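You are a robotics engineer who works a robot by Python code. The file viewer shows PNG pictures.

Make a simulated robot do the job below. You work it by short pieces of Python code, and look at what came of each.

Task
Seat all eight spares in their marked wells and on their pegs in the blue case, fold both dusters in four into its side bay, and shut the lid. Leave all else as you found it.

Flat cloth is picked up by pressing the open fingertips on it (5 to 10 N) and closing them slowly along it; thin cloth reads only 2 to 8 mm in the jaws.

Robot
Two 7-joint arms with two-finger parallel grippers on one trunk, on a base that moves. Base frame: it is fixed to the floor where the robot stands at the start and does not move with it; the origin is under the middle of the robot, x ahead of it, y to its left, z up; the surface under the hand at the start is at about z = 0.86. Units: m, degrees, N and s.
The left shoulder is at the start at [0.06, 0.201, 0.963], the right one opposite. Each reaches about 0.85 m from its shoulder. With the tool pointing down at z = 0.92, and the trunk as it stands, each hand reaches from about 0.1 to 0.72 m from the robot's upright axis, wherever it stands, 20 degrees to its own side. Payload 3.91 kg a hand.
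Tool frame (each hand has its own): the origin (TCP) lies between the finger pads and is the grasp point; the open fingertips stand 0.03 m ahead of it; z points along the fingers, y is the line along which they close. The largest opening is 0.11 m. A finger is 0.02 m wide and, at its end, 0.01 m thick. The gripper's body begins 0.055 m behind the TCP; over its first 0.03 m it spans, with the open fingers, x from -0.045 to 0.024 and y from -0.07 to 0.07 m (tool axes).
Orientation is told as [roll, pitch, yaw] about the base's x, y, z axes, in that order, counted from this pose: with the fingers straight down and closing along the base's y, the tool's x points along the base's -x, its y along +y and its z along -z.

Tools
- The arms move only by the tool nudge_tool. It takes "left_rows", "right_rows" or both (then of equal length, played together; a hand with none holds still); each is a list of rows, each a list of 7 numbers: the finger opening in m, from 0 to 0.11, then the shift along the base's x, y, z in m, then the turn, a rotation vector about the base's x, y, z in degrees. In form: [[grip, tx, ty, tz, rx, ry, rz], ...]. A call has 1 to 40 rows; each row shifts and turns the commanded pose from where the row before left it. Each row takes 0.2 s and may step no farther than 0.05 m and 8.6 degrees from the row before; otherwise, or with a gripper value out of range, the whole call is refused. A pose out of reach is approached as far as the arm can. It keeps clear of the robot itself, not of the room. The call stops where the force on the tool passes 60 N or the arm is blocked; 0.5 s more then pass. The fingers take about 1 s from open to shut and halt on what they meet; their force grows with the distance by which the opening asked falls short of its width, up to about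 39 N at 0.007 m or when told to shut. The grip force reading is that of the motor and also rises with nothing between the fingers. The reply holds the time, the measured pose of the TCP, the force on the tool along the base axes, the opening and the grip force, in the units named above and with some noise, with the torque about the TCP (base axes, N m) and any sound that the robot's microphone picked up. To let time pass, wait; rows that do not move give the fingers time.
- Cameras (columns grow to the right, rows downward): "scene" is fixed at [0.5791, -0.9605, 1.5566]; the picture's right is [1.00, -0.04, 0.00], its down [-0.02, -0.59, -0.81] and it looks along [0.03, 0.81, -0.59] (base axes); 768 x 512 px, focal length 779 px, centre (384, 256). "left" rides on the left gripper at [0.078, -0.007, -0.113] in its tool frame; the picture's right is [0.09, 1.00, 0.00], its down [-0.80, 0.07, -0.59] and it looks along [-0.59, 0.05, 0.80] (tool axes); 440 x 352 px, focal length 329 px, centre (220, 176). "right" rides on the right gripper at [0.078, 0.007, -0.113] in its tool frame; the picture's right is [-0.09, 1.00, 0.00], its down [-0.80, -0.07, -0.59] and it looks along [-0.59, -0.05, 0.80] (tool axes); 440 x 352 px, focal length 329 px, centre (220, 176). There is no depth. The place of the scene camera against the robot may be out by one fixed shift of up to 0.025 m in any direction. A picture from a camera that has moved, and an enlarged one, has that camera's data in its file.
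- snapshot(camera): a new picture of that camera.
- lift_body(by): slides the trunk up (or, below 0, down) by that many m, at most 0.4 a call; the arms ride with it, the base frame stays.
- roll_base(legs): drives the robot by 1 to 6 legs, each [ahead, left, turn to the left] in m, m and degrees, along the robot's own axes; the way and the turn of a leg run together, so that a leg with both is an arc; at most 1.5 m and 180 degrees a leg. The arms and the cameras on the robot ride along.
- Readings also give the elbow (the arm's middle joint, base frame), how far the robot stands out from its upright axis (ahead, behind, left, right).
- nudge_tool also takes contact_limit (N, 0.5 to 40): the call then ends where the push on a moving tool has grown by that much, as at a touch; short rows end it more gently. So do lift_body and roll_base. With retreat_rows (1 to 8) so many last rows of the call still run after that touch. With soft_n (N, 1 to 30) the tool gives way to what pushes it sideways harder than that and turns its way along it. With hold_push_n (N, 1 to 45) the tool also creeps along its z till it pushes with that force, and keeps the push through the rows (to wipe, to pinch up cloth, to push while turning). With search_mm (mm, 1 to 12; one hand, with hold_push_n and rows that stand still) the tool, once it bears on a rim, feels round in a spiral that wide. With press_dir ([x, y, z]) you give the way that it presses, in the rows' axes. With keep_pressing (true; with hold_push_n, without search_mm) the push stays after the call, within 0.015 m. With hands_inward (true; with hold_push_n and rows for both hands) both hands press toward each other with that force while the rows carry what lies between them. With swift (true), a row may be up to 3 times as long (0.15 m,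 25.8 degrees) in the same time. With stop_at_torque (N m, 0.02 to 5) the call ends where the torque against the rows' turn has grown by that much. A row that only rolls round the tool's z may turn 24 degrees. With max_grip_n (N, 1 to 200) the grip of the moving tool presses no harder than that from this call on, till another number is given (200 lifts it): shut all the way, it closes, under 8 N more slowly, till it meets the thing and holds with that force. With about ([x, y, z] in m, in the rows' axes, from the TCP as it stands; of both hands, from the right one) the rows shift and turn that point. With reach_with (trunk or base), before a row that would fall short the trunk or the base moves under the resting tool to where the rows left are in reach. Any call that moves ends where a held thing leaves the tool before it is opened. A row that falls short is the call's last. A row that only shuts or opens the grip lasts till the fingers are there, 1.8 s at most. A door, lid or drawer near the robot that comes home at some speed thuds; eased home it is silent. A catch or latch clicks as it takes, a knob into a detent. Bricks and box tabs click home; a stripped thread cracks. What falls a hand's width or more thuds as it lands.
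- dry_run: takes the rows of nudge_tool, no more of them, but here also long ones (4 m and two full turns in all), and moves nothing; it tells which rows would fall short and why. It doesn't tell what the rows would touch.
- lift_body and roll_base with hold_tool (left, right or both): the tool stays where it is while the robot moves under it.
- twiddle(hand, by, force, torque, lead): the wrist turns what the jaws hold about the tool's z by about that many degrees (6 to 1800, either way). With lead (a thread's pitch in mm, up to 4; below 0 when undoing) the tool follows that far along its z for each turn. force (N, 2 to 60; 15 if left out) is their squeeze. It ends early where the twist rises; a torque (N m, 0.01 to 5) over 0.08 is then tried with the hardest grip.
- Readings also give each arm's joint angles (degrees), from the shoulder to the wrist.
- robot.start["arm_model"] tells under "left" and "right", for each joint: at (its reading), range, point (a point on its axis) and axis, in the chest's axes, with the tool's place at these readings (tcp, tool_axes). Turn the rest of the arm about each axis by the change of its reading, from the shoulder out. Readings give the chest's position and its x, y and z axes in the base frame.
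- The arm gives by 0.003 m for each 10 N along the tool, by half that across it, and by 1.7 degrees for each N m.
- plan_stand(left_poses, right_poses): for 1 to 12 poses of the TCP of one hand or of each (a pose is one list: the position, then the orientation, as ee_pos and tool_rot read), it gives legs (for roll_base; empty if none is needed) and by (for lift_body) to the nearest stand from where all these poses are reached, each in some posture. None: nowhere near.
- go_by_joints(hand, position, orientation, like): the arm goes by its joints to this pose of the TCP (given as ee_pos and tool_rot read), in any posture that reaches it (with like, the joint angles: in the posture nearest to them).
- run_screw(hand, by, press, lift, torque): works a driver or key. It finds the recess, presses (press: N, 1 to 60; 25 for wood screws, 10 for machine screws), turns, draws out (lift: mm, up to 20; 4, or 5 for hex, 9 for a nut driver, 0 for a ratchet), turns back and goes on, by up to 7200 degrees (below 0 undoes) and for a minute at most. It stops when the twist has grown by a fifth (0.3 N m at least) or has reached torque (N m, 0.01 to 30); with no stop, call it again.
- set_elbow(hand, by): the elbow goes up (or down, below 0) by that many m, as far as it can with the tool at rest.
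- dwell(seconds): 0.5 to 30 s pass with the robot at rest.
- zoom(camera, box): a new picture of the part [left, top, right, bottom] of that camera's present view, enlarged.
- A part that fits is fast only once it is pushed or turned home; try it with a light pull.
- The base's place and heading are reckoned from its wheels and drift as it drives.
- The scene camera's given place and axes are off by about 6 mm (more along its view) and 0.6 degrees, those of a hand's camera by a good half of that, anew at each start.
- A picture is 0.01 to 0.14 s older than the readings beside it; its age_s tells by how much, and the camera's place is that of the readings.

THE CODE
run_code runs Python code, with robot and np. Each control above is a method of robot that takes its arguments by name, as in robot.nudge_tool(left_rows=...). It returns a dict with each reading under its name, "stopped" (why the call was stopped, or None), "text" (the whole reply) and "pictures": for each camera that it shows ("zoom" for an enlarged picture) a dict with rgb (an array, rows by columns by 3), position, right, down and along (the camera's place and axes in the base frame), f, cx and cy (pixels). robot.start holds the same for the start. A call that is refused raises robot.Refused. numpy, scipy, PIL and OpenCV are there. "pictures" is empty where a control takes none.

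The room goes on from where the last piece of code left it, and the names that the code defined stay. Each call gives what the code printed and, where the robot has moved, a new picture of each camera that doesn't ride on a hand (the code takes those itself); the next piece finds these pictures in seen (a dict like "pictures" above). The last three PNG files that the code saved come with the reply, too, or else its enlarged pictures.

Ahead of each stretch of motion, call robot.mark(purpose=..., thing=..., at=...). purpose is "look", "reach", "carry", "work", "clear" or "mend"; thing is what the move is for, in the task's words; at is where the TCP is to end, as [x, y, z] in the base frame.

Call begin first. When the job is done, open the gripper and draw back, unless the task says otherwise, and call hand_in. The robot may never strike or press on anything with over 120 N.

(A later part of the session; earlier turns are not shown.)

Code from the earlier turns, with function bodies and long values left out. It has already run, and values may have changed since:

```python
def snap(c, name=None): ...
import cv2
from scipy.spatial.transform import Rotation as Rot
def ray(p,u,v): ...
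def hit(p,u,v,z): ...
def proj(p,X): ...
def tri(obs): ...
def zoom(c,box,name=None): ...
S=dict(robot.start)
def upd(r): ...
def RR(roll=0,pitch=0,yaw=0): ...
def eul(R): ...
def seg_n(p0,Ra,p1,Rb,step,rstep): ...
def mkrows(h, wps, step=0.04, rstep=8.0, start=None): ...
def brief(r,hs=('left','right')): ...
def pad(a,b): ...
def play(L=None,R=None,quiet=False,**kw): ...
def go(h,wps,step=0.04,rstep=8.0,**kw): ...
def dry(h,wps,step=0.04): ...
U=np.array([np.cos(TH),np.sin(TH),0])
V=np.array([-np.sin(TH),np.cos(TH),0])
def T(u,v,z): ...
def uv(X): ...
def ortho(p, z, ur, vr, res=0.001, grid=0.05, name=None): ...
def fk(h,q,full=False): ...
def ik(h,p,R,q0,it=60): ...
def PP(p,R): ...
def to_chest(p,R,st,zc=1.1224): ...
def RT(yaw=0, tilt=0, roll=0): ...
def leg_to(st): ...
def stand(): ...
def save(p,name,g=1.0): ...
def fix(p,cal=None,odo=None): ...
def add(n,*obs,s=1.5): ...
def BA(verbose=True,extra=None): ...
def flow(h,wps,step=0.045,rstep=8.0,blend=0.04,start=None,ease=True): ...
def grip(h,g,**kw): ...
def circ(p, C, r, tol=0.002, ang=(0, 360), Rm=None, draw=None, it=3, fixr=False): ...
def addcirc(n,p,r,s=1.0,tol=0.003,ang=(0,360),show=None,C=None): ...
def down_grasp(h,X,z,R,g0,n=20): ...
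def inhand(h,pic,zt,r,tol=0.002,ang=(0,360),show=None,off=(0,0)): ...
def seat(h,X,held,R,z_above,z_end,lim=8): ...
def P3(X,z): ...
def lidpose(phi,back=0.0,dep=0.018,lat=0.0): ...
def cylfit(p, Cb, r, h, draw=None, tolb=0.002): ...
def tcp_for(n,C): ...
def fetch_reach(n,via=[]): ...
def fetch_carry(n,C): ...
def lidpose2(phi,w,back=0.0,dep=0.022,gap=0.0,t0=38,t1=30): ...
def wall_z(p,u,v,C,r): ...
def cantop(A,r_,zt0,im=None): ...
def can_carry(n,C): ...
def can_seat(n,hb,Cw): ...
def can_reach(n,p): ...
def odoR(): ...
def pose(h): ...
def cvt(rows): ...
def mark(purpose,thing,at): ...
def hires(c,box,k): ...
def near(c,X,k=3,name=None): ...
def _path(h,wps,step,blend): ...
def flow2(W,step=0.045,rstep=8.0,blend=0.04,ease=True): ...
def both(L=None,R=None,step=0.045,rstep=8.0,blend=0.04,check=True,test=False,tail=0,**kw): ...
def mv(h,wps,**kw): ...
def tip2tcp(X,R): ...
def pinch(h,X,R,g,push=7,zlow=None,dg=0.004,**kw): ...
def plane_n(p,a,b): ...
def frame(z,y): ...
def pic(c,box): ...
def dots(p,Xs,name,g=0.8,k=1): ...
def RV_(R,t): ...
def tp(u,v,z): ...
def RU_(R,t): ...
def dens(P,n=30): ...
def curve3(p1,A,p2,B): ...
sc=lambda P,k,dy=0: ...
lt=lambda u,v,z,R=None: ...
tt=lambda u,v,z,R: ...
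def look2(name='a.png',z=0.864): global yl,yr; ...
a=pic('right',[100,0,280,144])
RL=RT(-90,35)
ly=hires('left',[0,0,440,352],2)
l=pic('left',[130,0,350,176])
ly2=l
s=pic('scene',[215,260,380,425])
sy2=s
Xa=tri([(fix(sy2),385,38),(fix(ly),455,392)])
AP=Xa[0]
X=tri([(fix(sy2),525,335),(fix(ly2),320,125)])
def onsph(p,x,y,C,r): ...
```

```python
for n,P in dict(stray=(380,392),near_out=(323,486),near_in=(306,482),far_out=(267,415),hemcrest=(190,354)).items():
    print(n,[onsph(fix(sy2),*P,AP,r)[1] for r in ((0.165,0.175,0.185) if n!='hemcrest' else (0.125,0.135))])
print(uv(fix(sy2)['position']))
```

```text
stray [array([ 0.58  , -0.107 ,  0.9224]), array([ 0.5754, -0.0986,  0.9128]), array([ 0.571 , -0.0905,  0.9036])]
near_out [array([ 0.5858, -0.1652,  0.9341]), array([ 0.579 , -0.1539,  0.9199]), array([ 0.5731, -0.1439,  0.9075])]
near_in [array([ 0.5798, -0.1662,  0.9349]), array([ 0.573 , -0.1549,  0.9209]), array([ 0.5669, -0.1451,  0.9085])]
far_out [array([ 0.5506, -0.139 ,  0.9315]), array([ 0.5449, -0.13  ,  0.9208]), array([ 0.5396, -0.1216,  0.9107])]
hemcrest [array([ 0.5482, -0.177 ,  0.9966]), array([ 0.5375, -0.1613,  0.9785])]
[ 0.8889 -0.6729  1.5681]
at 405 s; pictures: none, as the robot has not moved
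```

```python
ft=lambda u,v,z,R,g:(tip2tcp(T(u,v,z),R),R,g)
WR=[tt(0.58,-0.13,1.28,RT(90,45)),tt(0.58,-0.10,1.42,RT(90,45))]
for tl_ in (150,140,130):
    WL=[ft(0.58,-0.01,1.14,RT(-90,90),0.08),ft(0.577,-0.065,1.215,RT(-90,tl_),0.04)]
    both(L=WL,R=WR,test=True)
print(robot.start['arm_model']['left']['range'])
```

```text
16 every row is in reach
15 every row is in reach
13 every row is in reach
[[-129.0, 129.0], [-84.0, 118.0], [-147.0, 147.0], [2.0, 152.0], [-164.0, 164.0], [-115.0, 115.0], [-172.0, 172.0]]
at 405 s; pictures: scene
```

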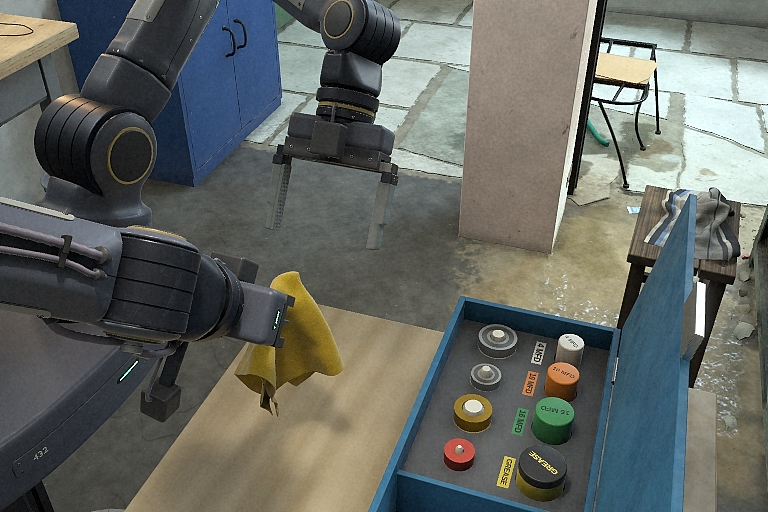

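```python
WL=[ft(0.58,-0.005,1.135,RT(-90,90),0.08),ft(0.577,-0.065,1.21,RT(-90,148),0.05)]
mark('mend','yellow duster',T(0.577,-0.09,1.27))
both(L=WL,R=WR,step=0.035,tail=4)
print(S['left'].keys() if isinstance(S,dict) and 'left' in S else type(S))
ly=hires('left',[0,0,440,352],2); save(ly,'c.png',0.6)
ry=hires('right',[0,0,440,352],2); save(ry,'a.png',0.8)
```

```text
t 409.2 stopped: None
  left [0.5189, -0.2564, 1.1837] [-180.0, -32.0, 68.6] F [0.3, -0.7, 2.0] M [-0.12, -0.08, -0.06] w 0.05 gf 0.0 q [79.5, 113.8, 88.9, 119.7, 19.5, 50.8, -112.1]
  right [0.4956, -0.3242, 1.4408] [0.0, -45.1, 68.5] F [0.1, -0.5, -0.4] M [0.07, 0.01, 0.0] w 0.0026 gf 39.0 q [-28.6, 27.6, 28.0, 49.8, 5.6, 87.8, -42.2]
  > left joints allow a turn about the tool's z of: [60.0, -330.0] | right joints allow a turn about the tool's z of: [220.0, -140.0]
   uv left [ 0.5777 -0.0496  1.1837]
   uv right [ 0.5805 -0.1212  1.4408]
<class 'dict'>
at 409 s; pictures: scene, c.png, a.png
```

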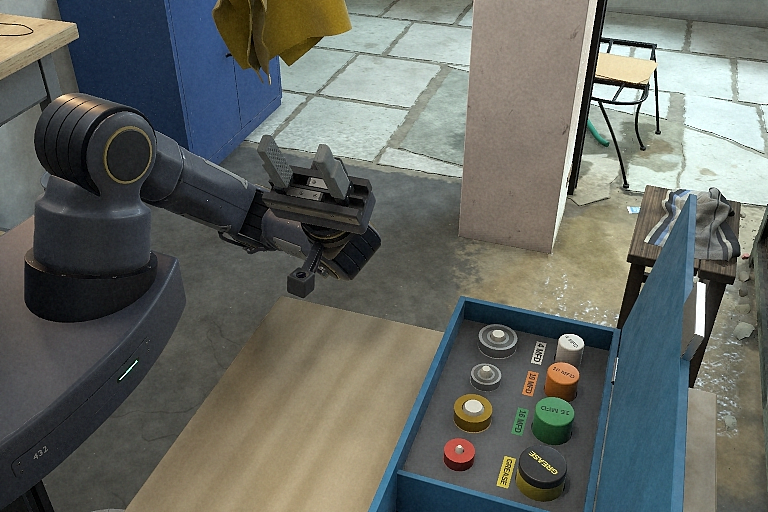

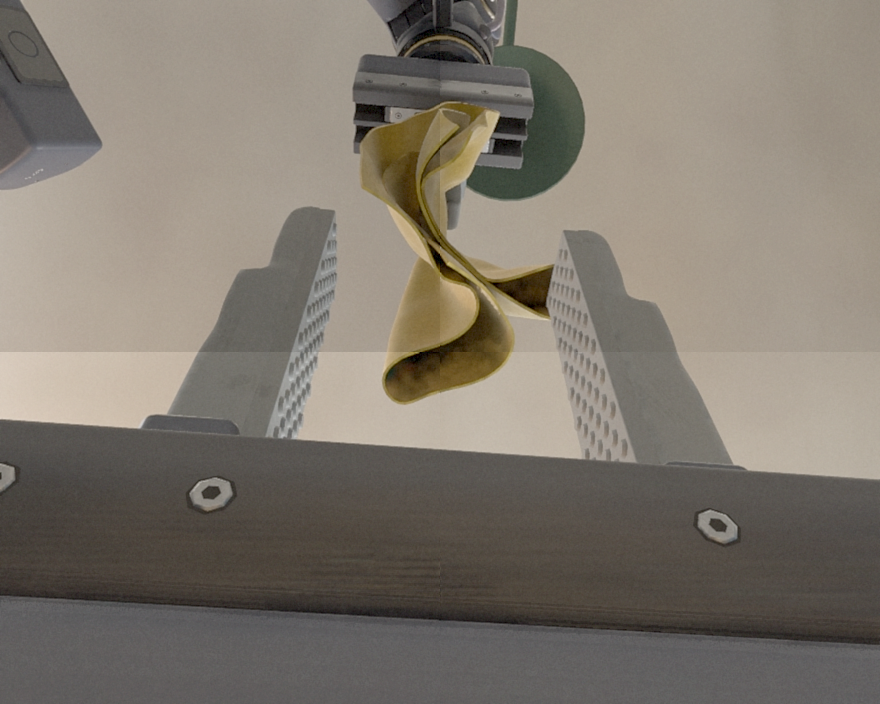

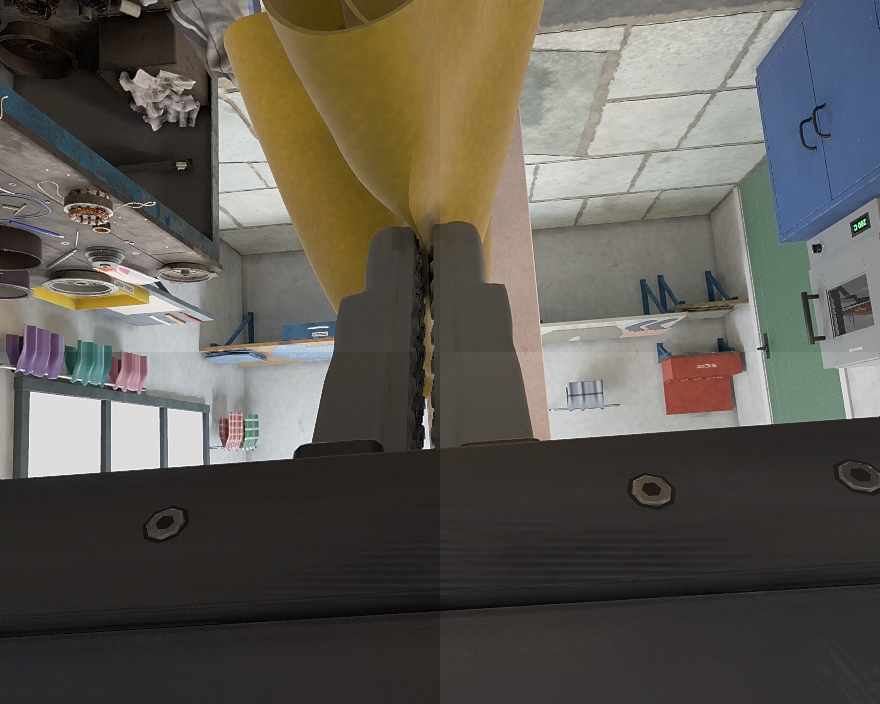

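```python
l=pic('left',[170,40,290,136]); save(cv2.resize(l['rgb'],None,fx=2,fy=2,interpolation=cv2.INTER_CUBIC),'a.png',0.5); ly2=l
l=pic('left',[170,110,290,206]); save(cv2.resize(l['rgb'],None,fx=2,fy=2,interpolation=cv2.INTER_CUBIC),'c.png',0.5); ly3=l
s=pic('scene',[205,0,355,100]); save(s,'b.png',0.55); sy2=s
```

```text
at 409 s; pictures: a.png, c.png, b.png
```

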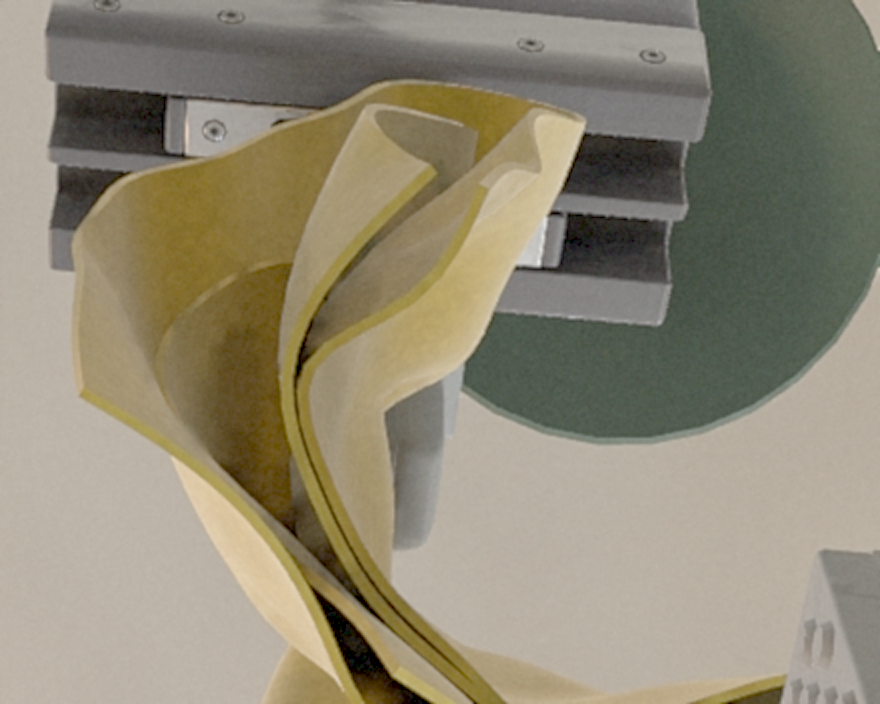

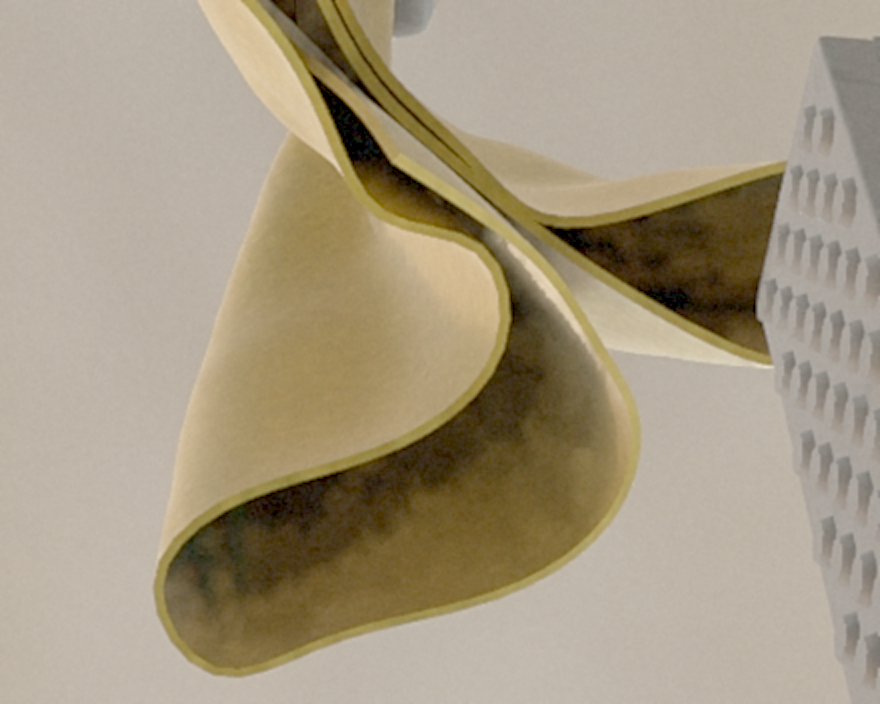

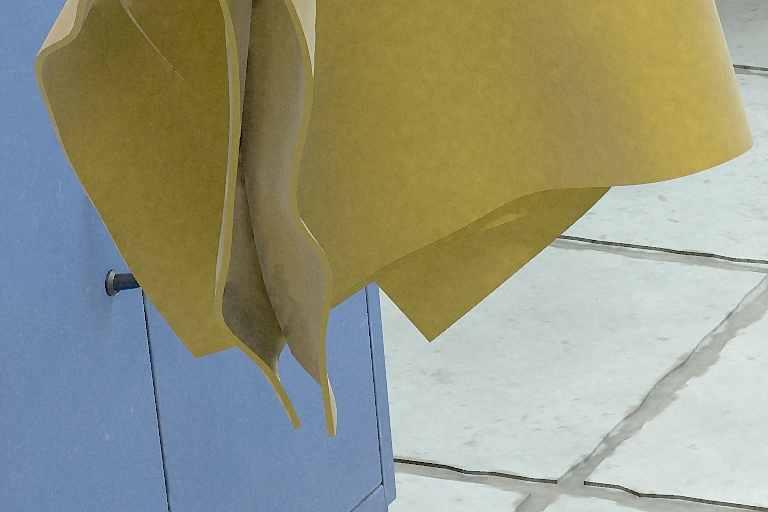

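```python
CP={}
for n,(a_,b_) in dict(inner=((297,428),(434,170)),outer=((333,437),(485,186)),far_out=((195,358),(82,395)),stray=((430,343),(395,672))).items():
    X=tri([(fix(sy2),*a_),(fix(ly2),b_[0]/2,b_[1]/2)]); CP[n]=X[0]; print(n,uv(X[0]),X[1])
print('inner hem');curve3(fix(sy2),[(275,378),(222,315),(230,200),(237,80)],fix(ly2),sc([(434,170),(380,130),(370,108),(420,112),(475,130)],2))
print('outer hem');curve3(fix(sy2),[(324,380),(328,270),(297,215),(310,95)],fix(ly2),sc([(485,186),(510,168),(540,168),(533,125),(545,108),(583,120)],2))
print('end edge');curve3(fix(sy2),[(337,405),(335,303),(378,272),(480,220),(540,192)],fix(ly2),sc([(485,186),(440,275),(380,315),(315,360),(305,410),(340,520),(400,615),(500,700)],2))
zc=CP['outer'][2]
for P in [(440,275),(380,315),(315,360),(350,255),(300,320)]:
    print(P,uv(hit(fix(ly2),P[0]/2,P[1]/2,zc+0.008)))
```

```text
inner [ 0.5825 -0.1183  1.2974] [array([ 0.1, -0. ]), array([-0., -0.])]
outer [ 0.5878 -0.1166  1.2958] [array([-2. ,  0.3]), array([1.4, 1. ])]
far_out [ 0.55   -0.0933  1.2955] [array([-0.1,  0. ]), array([0.1, 0.1])]
stray [ 0.5829 -0.0689  1.2932] [array([-2.5,  0.1]), array([1.9, 1.2])]
inner hem
(275, 378) [223.  60.] [ 0.5839 -0.1265  1.3096] 0.0
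(222, 315) [187.  58.] [ 0.5768 -0.1291  1.3204] 0.0
(230, 200) [217.  58.] [ 0.5844 -0.1358  1.3429] 0.0
(237, 80) [238.  65.] [ 0.5905 -0.1406  1.364 ] 0.1
outer hem
(324, 380) [251.  87.] [ 0.59   -0.1212  1.308 ] 0.0
(328, 270) [288.  59.] [ 0.5997 -0.1345  1.3329] 0.0
(297, 215) [250.  88.] [ 0.5921 -0.1289  1.3389] 0.0
(310, 95) [292.  60.] [ 0.604 -0.143  1.364] 0.0
end edge
(337, 405) [161. 232.] [ 0.5738 -0.0876  1.2879] 0.1
(335, 303) [166. 247.] [ 0.5752 -0.0873  1.3065] 0.1
(378, 272) [186. 285.] [ 0.5801 -0.0802  1.3101] 0.1
(480, 220) [248. 349.] [ 0.5948 -0.0686  1.317 ] 0.2
(540, 192) [250. 350.] [ 0.6002 -0.0666  1.3221] 9.6
(440, 275) [ 0.5843 -0.1097  1.3038]
(380, 315) [ 0.5786 -0.1052  1.3038]
(315, 360) [ 0.5724 -0.1001  1.3038]
(350, 255) [ 0.5751 -0.1108  1.3038]
(300, 320) [ 0.5706 -0.104   1.3038]
at 409 s; pictures: none, as the robot has not moved
```

```python
Tv=lambda a:a[0]*U+a[1]*V+np.array([0,0,a[2]])
d=Tv((0,-0.47,0.883)); d/=np.linalg.norm(d); n=Tv((0.87,0.44,0.23)); n-=d*(n@d); n/=np.linalg.norm(n)
pl,Rl=pose('left'); y=n*np.sign(n@Rl[:,1]); Rg=np.column_stack([np.cross(y,d),y,d])
e=np.cross(n,d); e*=np.sign(e@V); print(uv(e))
Cn=(CP['inner']+CP['outer'])/2
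Xg=Cn+0.011*e+0.022*d+0.001*n; print(uv(Xg))
WL=[(tip2tcp(Xg-0.045*d,Rg),Rg,0.036,0.03),(tip2tcp(Xg,Rg),Rg,0.036,0.015)]
both(L=WL,test=True)
mark('mend','yellow duster',WL[-1][0])
mv('left',WL,blend=0.02,tail=1)
l=pic('left',[140,40,300,168]); save(cv2.resize(l['rgb'],None,fx=2,fy=2,interpolation=cv2.INTER_CUBIC),'a.png',0.5)
s=pic('scene',[205,0,355,100]); save(s,'b.png',0.55)
```

```text
[-0.4956  0.7667  0.4081]
[ 0.5805 -0.1189  1.3207]
7 every row is in reach
t 411.0 stopped: None
  left [0.5017, -0.3092, 1.2944] [175.6, -27.6, 77.9] F [0.0, -0.8, 1.7] M [-0.16, -0.04, -0.05] w 0.0359 gf 0.1 q [59.1, 106.7, 99.8, 123.9, 45.9, 32.6, -143.0]
  > left joints allow a turn about the tool's z of: [50.0, -340.0]
   uv left [ 0.5808 -0.105   1.2944]
at 411 s; pictures: scene, a.png, b.png
```

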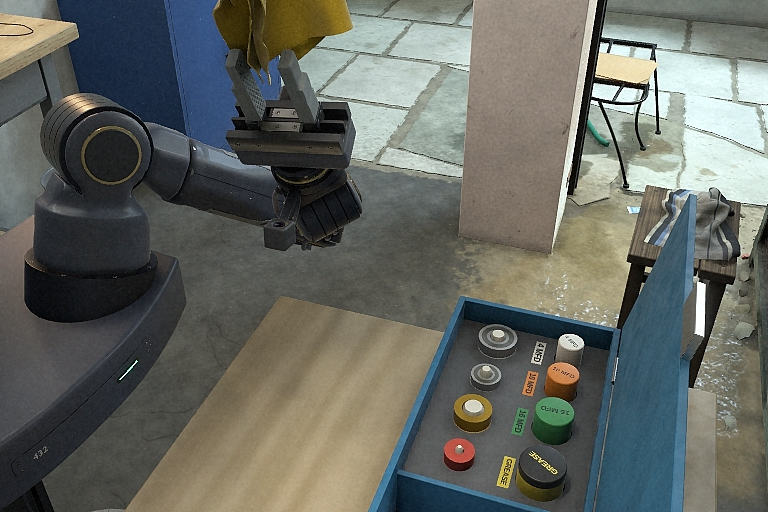

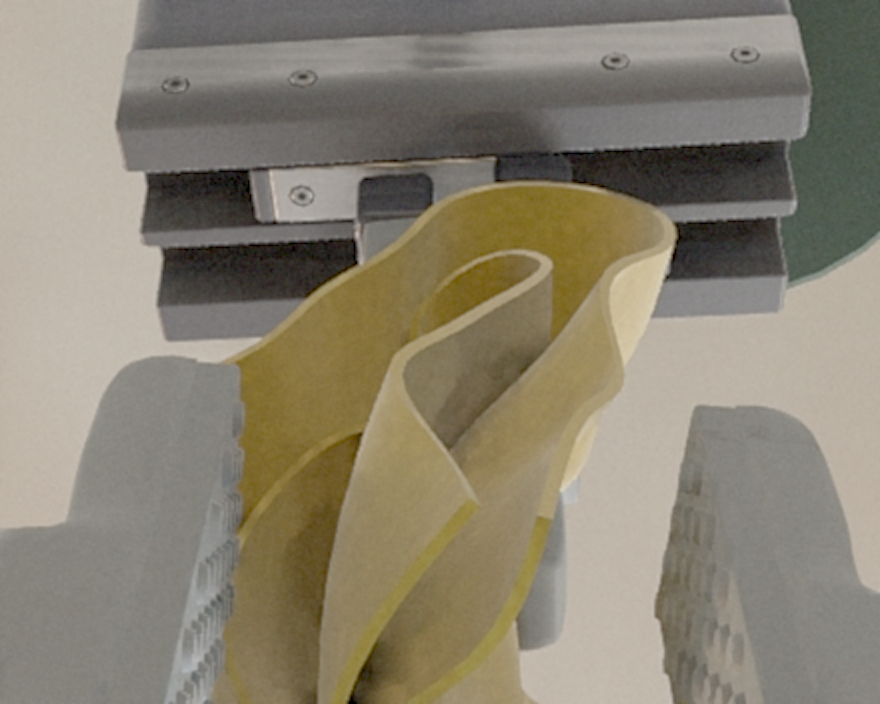

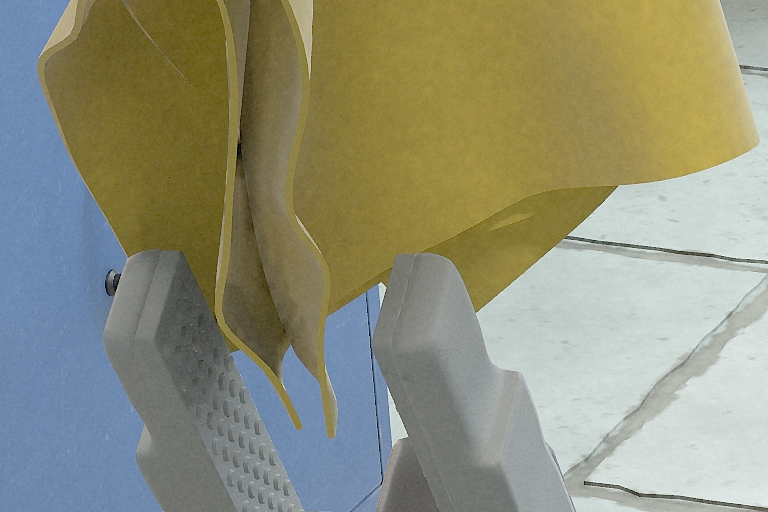

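```python
grip('left',0.0)
l=pic('left',[140,40,300,168]); save(cv2.resize(l['rgb'],None,fx=2,fy=2,interpolation=cv2.INTER_CUBIC),'a.png',0.5)
s=pic('scene',[205,0,355,100]); save(s,'b.png',0.55)
WL=[tt(0.58,-0.085,1.28,RT(-90,120)),tt(0.58,-0.05,1.245,RT(-90,80))]
WR=[tt(0.58,-0.125,1.365,RT(90,45)),tt(0.58,-0.14,1.285,RT(90,50))]
both(L=WL,R=WR,test=True)
both(L=WL+[tt(0.58,-0.04,1.22,RT(-90,15))],R=WR+[ft(0.58,-0.24,1.13,RT(90,75),0.08)],test=True)
```

```text
t 411.9 stopped: None
  left [0.5023, -0.309, 1.2945] [175.7, -27.6, 77.8] F [0.1, -0.8, 1.8] M [-0.16, -0.05, -0.07] w 0.0026 gf 38.9 q [59.1, 106.7, 99.9, 123.9, 46.0, 32.6, -142.9]
  > left joints allow a turn about the tool's z of: [50.0, -340.0]
11 every row is in reach
19 every row is in reach
at 413 s; pictures: scene, a.png, b.png
```

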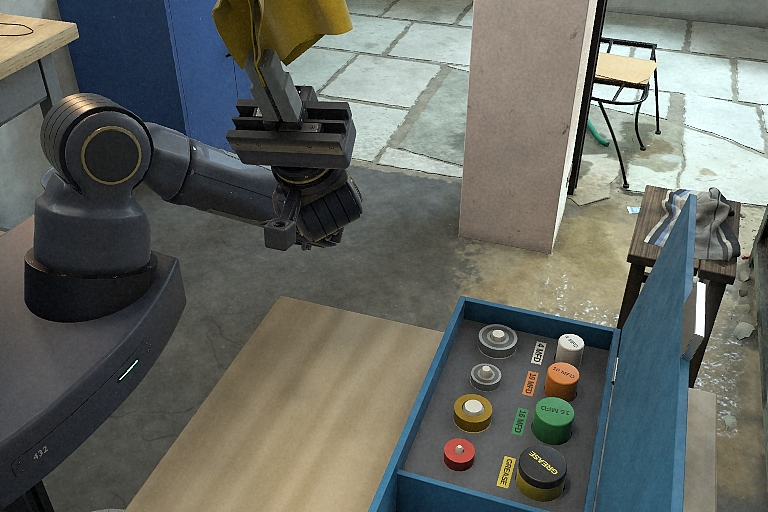

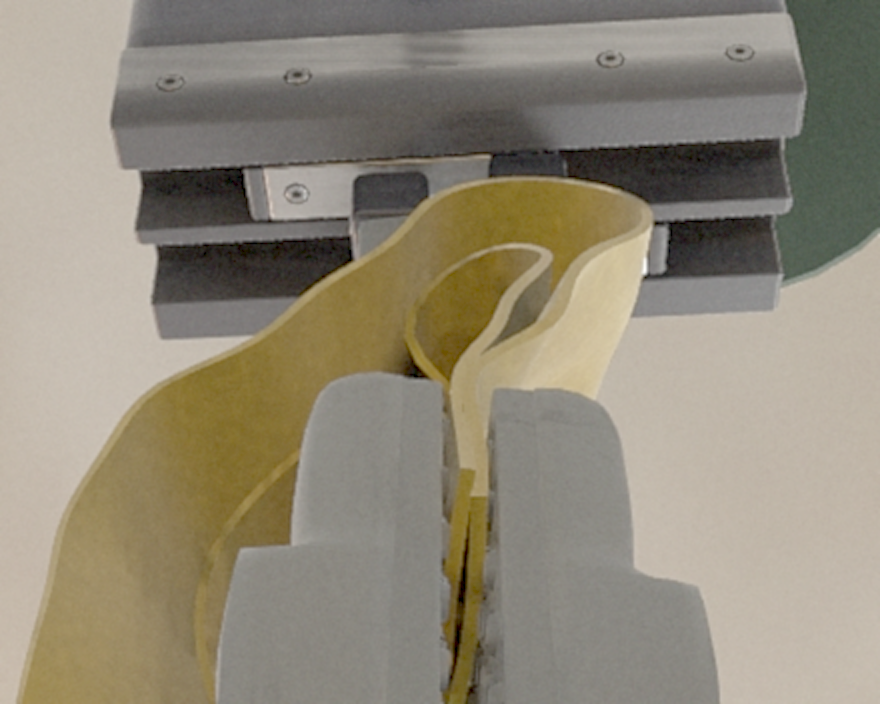

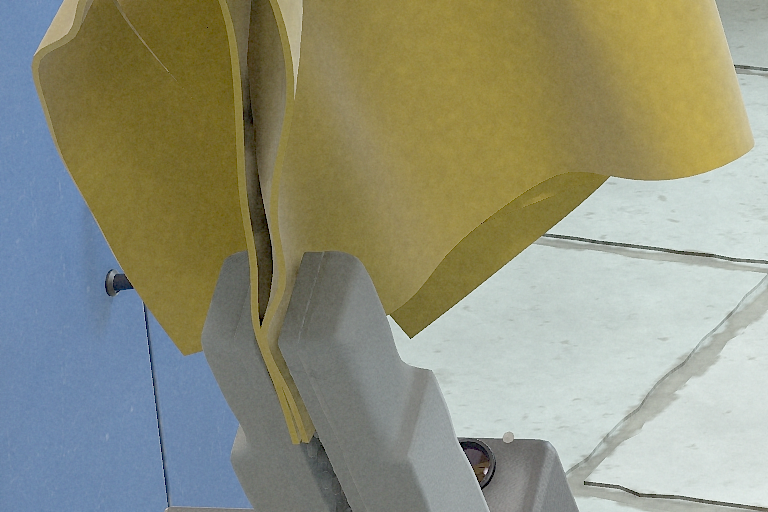

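```python
WL=[tt(0.58,-0.085,1.28,RT(-90,120)),tt(0.58,-0.05,1.245,RT(-90,80))]
WR=[tt(0.58,-0.115,1.365,RT(90,48)),tt(0.58,-0.125,1.288,RT(90,55))]
mark('mend','yellow duster',WL[-1][0])
both(L=WL,R=WR,step=0.03,tail=1)
s=pic('scene',[130,0,430,260]); save(s,'b.png',0.7)
```

```text
t 415.5 stopped: None
  left [0.5313, -0.2306, 1.2506] [-0.5, -79.8, -110.7] F [0.7, -1.5, 2.8] M [0.3, -0.19, -0.11] w 0.0026 gf 39.2 q [93.5, 38.4, 99.5, 107.1, 22.3, 68.1, -88.3]
  right [0.4844, -0.3497, 1.3061] [-0.4, -54.7, 69.1] F [0.5, 0.3, -0.3] M [0.11, 0.02, 0.04] w 0.0026 gf 38.9 q [-7.5, 17.4, 30.9, 89.2, 24.8, 60.6, -68.4]
  > left joints allow a turn about the tool's z of: [150.0, -290.0] | right joints allow a turn about the tool's z of: [250.0, -160.0]
   uv left [ 0.5799 -0.021   1.2506]
   uv right [ 0.5794 -0.1491  1.3061]
at 415 s; pictures: scene, b.png
```

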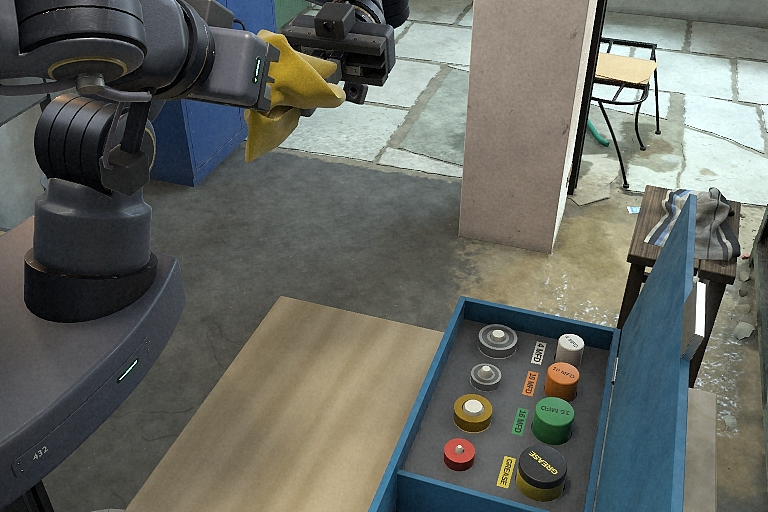

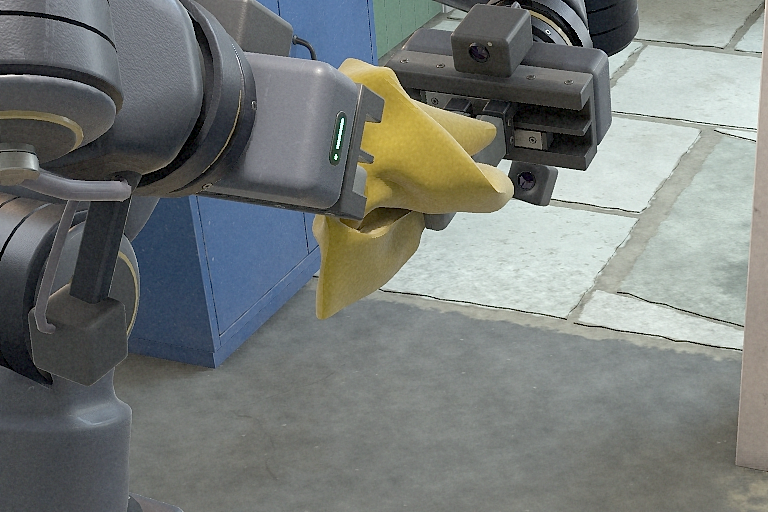

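```python
WL=[tt(0.58,-0.04,1.24,RT(-90,30))]
WR=[tt(0.58,-0.105,1.195,RT(90,80))]
both(L=WL,R=WR,test=True)
both(L=WL,R=WR,step=0.03)
grip('right',0.03)
WL=[tt(0.58,-0.035,1.235,RT(-90,22)),tt(0.58,-0.03,1.23,RT(-90,15))]
WR=[ft(0.58,-0.16,1.19,RT(90,78),0.04),ft(0.58,-0.21,1.15,RT(90,70),0.07)]
both(L=WL,R=WR,step=0.03,tail=5)
s=pic('scene',[130,80,490,400]); save(s,'b.png',0.7); sy=s
ry=hires('right',[0,0,440,352],2); save(ry,'a.png',0.8)
ly=hires('left',[0,0,440,352],2); save(ly,'c.png',0.8)
```

```text
8 every row is in reach
t 418.6 stopped: None
  left [0.5297, -0.2339, 1.2655] [0.1, -29.8, -111.3] F [0.0, -1.8, 1.3] M [0.15, -0.05, 0.0] w 0.0026 gf 38.6 q [99.6, 8.8, 112.2, 93.0, 0.6, 85.4, -72.4]
  right [0.4897, -0.3371, 1.2006] [-0.5, -80.5, 69.4] F [0.7, 0.8, 2.0] M [0.15, -0.04, 0.06] w 0.0026 gf 38.6 q [12.5, 31.7, 41.3, 111.5, 61.9, 43.5, -120.4]
  > left joints allow a turn about the tool's z of: [150.0, -250.0] | right joints allow a turn about the tool's z of: [300.0, -150.0]
   uv left [ 0.5796 -0.0247  1.2655]
   uv right [ 0.5797 -0.1354  1.2006]
t 420.0 stopped: None
  right [0.49, -0.3366, 1.1992] [-0.1, -80.5, 69.1] F [0.4, -0.7, -0.4] M [0.06, 0.0, 0.1] w 0.0296 gf 0.1 q [12.5, 31.9, 41.3, 111.5, 61.9, 43.3, -120.6]
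  > right joints allow a turn about the tool's z of: [300.0, -150.0]
t 422.1 stopped: None
  left [0.5312, -0.2323, 1.2595] [-0.1, -15.2, -111.4] F [-0.1, -0.2, 0.7] M [0.04, -0.06, 0.03] w 0.0026 gf 38.6 q [97.7, 1.5, 111.5, 91.4, -6.5, 89.0, -70.9]
  right [0.4525, -0.4328, 1.1604] [-0.4, -70.0, 69.0] F [0.4, -0.6, -0.1] M [0.05, 0.03, 0.08] w 0.0695 gf 0.1 q [21.8, 23.7, 33.5, 112.4, 47.1, 55.6, -115.7]
  > left joints allow a turn about the tool's z of: [150.0, -240.0] | right joints allow a turn about the tool's z of: [300.0, -150.0]
   uv left [ 0.5804 -0.0227  1.2595]
   uv right [ 0.5798 -0.2381  1.1604]
at 423 s; pictures: scene, b.png, a.png, c.png
```

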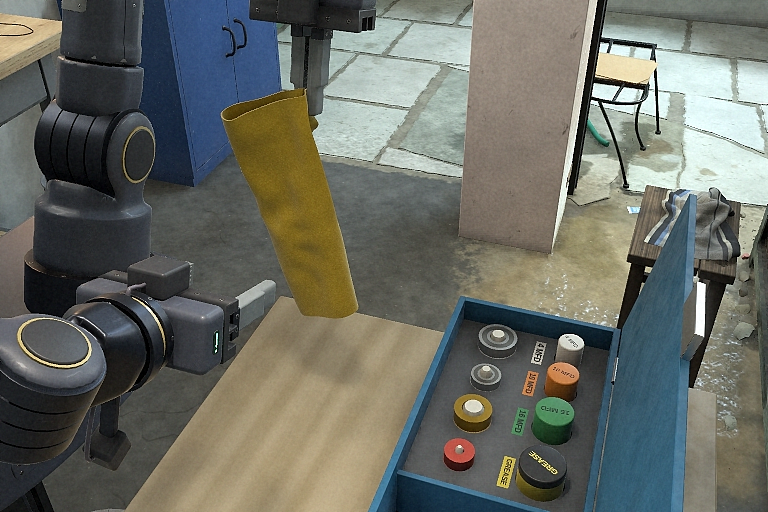

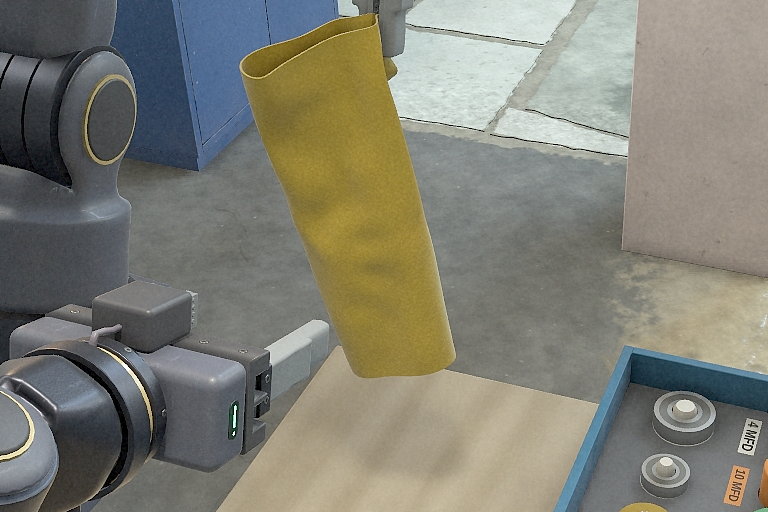

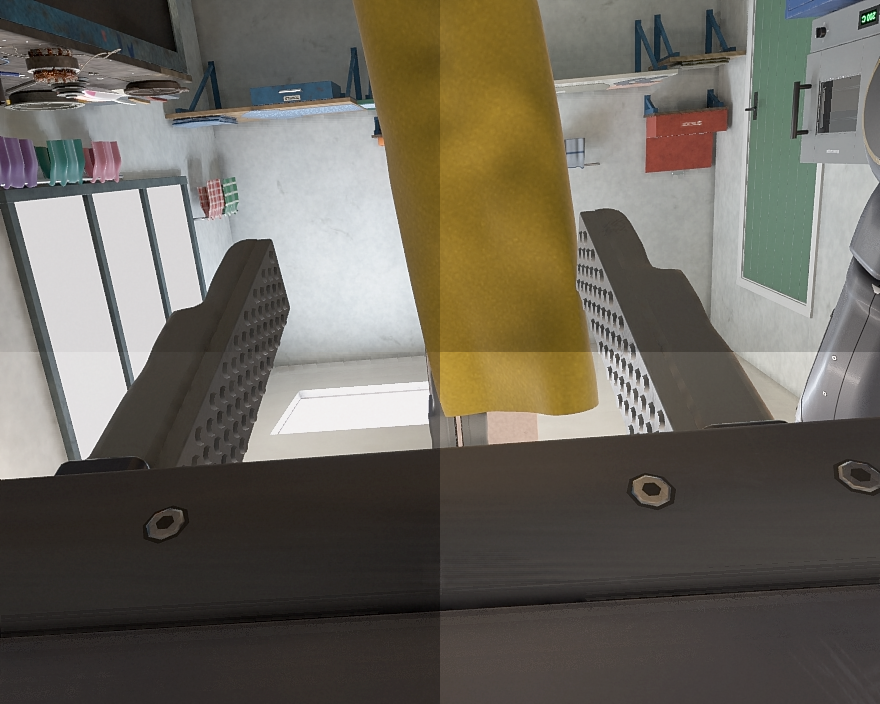

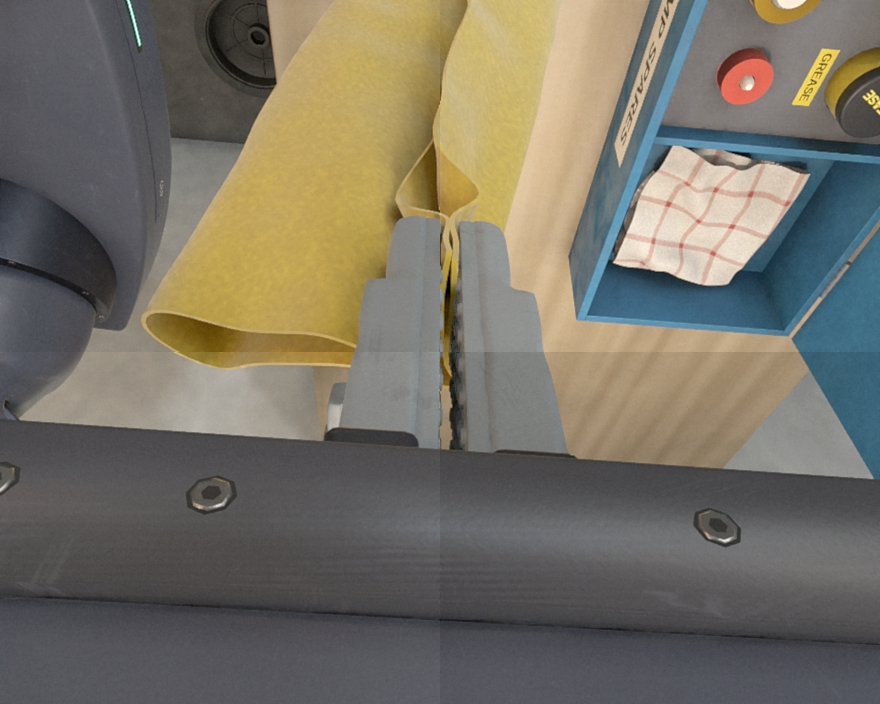

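```python
sy=pic('scene',[205,60,345,153]); ly=pic('left',[60,90,250,242]); ry=pic('right',[190,120,330,232])
save(sy,'b.png',0.6); save(cv2.resize(ly['rgb'],None,fx=2,fy=2,interpolation=cv2.INTER_CUBIC),'c.png',0.9)
```

```text
at 426 s; pictures: b.png, c.png
```

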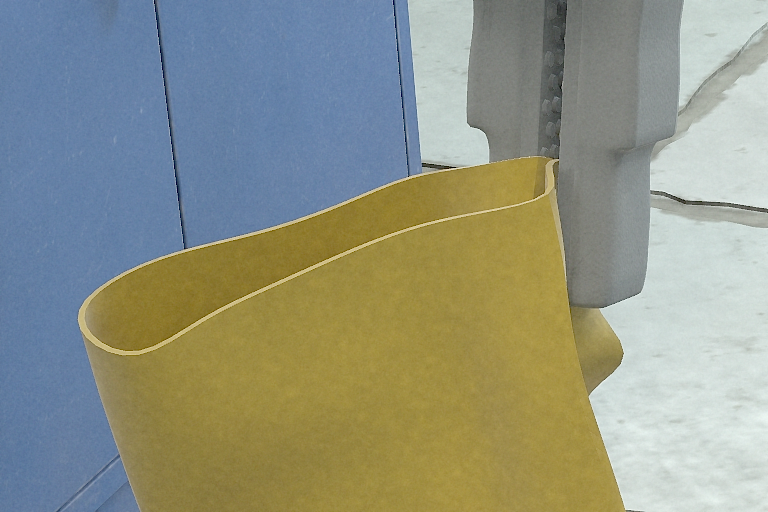

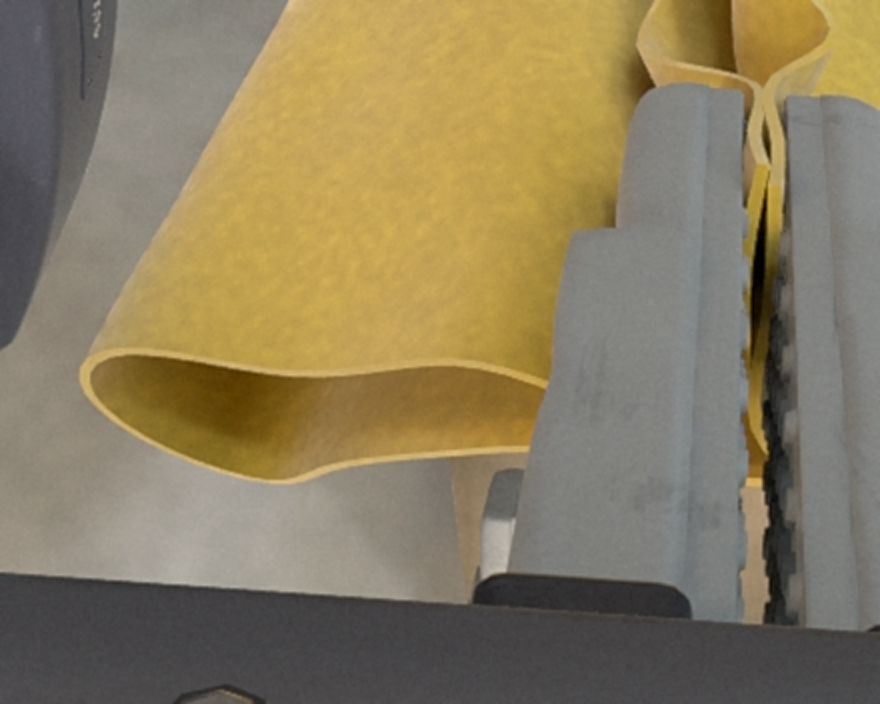

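```python
print('outer');O=curve3(fix(sy),[(500,210),(400,235),(300,275),(200,322),(130,354),(92,342)],fix(ly),sc([(755,482),(530,452),(400,458),(280,482),(180,455),(100,405),(84,372)],2))
print('inner');I=curve3(fix(sy),[(410,178),(300,220),(160,262),(100,290),(81,318)],fix(ly),sc([(700,420),(548,385),(440,362),(300,375),(140,353),(88,362),(84,380),(100,405),(180,455)],2))
s=pic('scene',[200,70,500,330]); save(s,'a.png',0.7); sy3=s
ly4=hires('left',[0,0,440,352],2)
for P in [(303,314),(357,310)]:
    print([uv(hit(fix(seen['scene']|{'cam':'scene'}),*P,z)) for z in (0.97,0.99,1.01)])
```

```text
outer
(500, 210) [359. 238.] [ 0.5788 -0.0496  1.2539] 0.2
(400, 235) [276. 228.] [ 0.5616 -0.0549  1.2489] 0.2
(300, 275) [211. 228.] [ 0.5465 -0.0648  1.2434] 0.0
(200, 322) [162. 237.] [ 0.5329 -0.0774  1.238 ] 0.1
(130, 354) [128. 238.] [ 0.5228 -0.0851  1.2339] 0.0
(92, 342) [ 90. 228.] [ 0.5138 -0.0824  1.2335] 0.0
inner
(410, 178) [242. 186.] [ 0.5557 -0.0382  1.2517] 0.0
(300, 220) [162. 186.] [ 0.5382 -0.0482  1.2455] 0.1
(160, 262) [ 64. 178.] [ 0.5144 -0.0576  1.2378] 0.0
(100, 290) [ 42. 190.] [ 0.5067 -0.0663  1.235 ] 0.0
(81, 318) [ 43. 187.] [ 0.5046 -0.0705  1.2312] 0.0
[array([ 0.5605, -0.0376,  0.97  ]), array([ 0.5715, -0.0588,  0.99  ]), array([ 0.5824, -0.0801,  1.01  ])]
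[array([ 0.6184, -0.0095,  0.97  ]), array([ 0.6274, -0.0317,  0.99  ]), array([ 0.6365, -0.0539,  1.01  ])]
at 426 s; pictures: a.png
```

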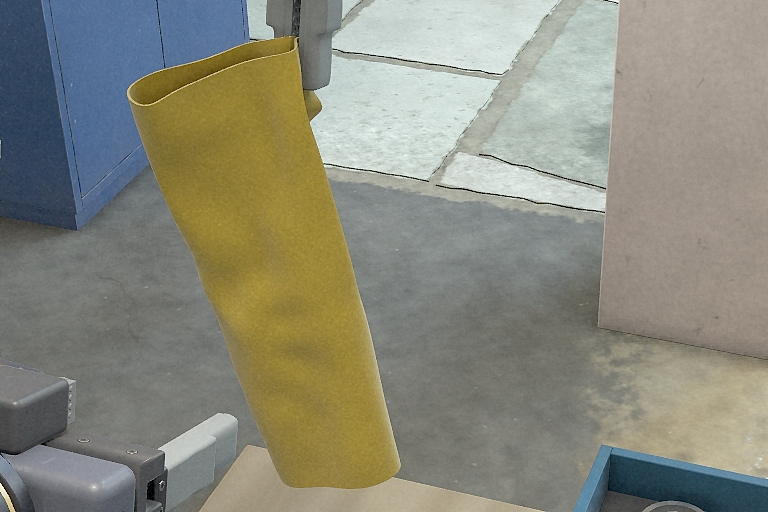

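```python
Lt=T(0.59,-0.07,1.23)
def rotz(X,C,deg): return C+Rot.from_euler('z',deg,degrees=True).apply(X-C)
FC=rotz(T(0.506,-0.073,1.232),T(0.58,-0.03,1.23),45)-T(0.58,-0.03,1.23)+Lt; print(uv(FC))
Rg=RT(75,47); dg_=Rg[:,2]
hdir=Rot.from_euler('z',45,degrees=True).apply(Tv((0.25,0.09,-0.96))); edir=Rot.from_euler('z',45,degrees=True).apply(Tv((0.85,0.45,0.26)))
Xg=FC+0.008*edir+0.02*hdir
WL=[tt(0.585,-0.05,1.23,RT(-68,15)),(tip2tcp(Lt,RT(-45,15)),RT(-45,15),0.0)]
WR=[ft(0.565,-0.215,1.215,RT(83,60),0.06),(tip2tcp(Xg-0.06*dg_,Rg),Rg,0.05)]
both(L=WL+[WL[-1]],R=WR+[(tip2tcp(Xg,Rg),Rg,0.05)],test=True)
mark('reach','yellow duster',tip2tcp(Xg,Rg))
both(L=WL,R=WR,step=0.025,rstep=5,tail=5)
sy=near('scene',FC,5,'b.png'); ly=near('left',FC,2.5); ry=near('right',FC,2.5)
save(cv2.resize(ly['rgb'],None,fx=2,fy=2,interpolation=cv2.INTER_CUBIC),'c.png',0.9); save(cv2.resize(ry['rgb'],None,fx=2,fy=2,interpolation=cv2.INTER_CUBIC),'a.png',0.7)
```

```text
[ 0.5681 -0.1527  1.232 ]
8 every row is in reach
t 429.7 stopped: None
  left [0.5194, -0.2726, 1.2587] [0.3, -14.9, -66.5] F [0.0, 0.1, 0.4] M [0.01, 0.0, -0.05] w 0.0026 gf 39.1 q [97.0, 3.3, 124.2, 96.8, -17.7, 79.8, -12.3]
  right [0.4428, -0.3929, 1.2768] [0.0, -46.7, 53.7] F [0.4, -0.5, -0.2] M [0.08, 0.02, 0.06] w 0.0496 gf 0.1 q [3.5, 4.8, 37.2, 101.9, 18.1, 54.9, -56.8]
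  > left joints allow a turn about the tool's z of: [200.0, -180.0] | right joints allow a turn about the tool's z of: [230.0, -180.0]
   uv left [ 0.584  -0.0645  1.2587]
   uv right [ 0.5563 -0.2044  1.2768]
at 430 s; pictures: scene, b.png, c.png, a.png
```

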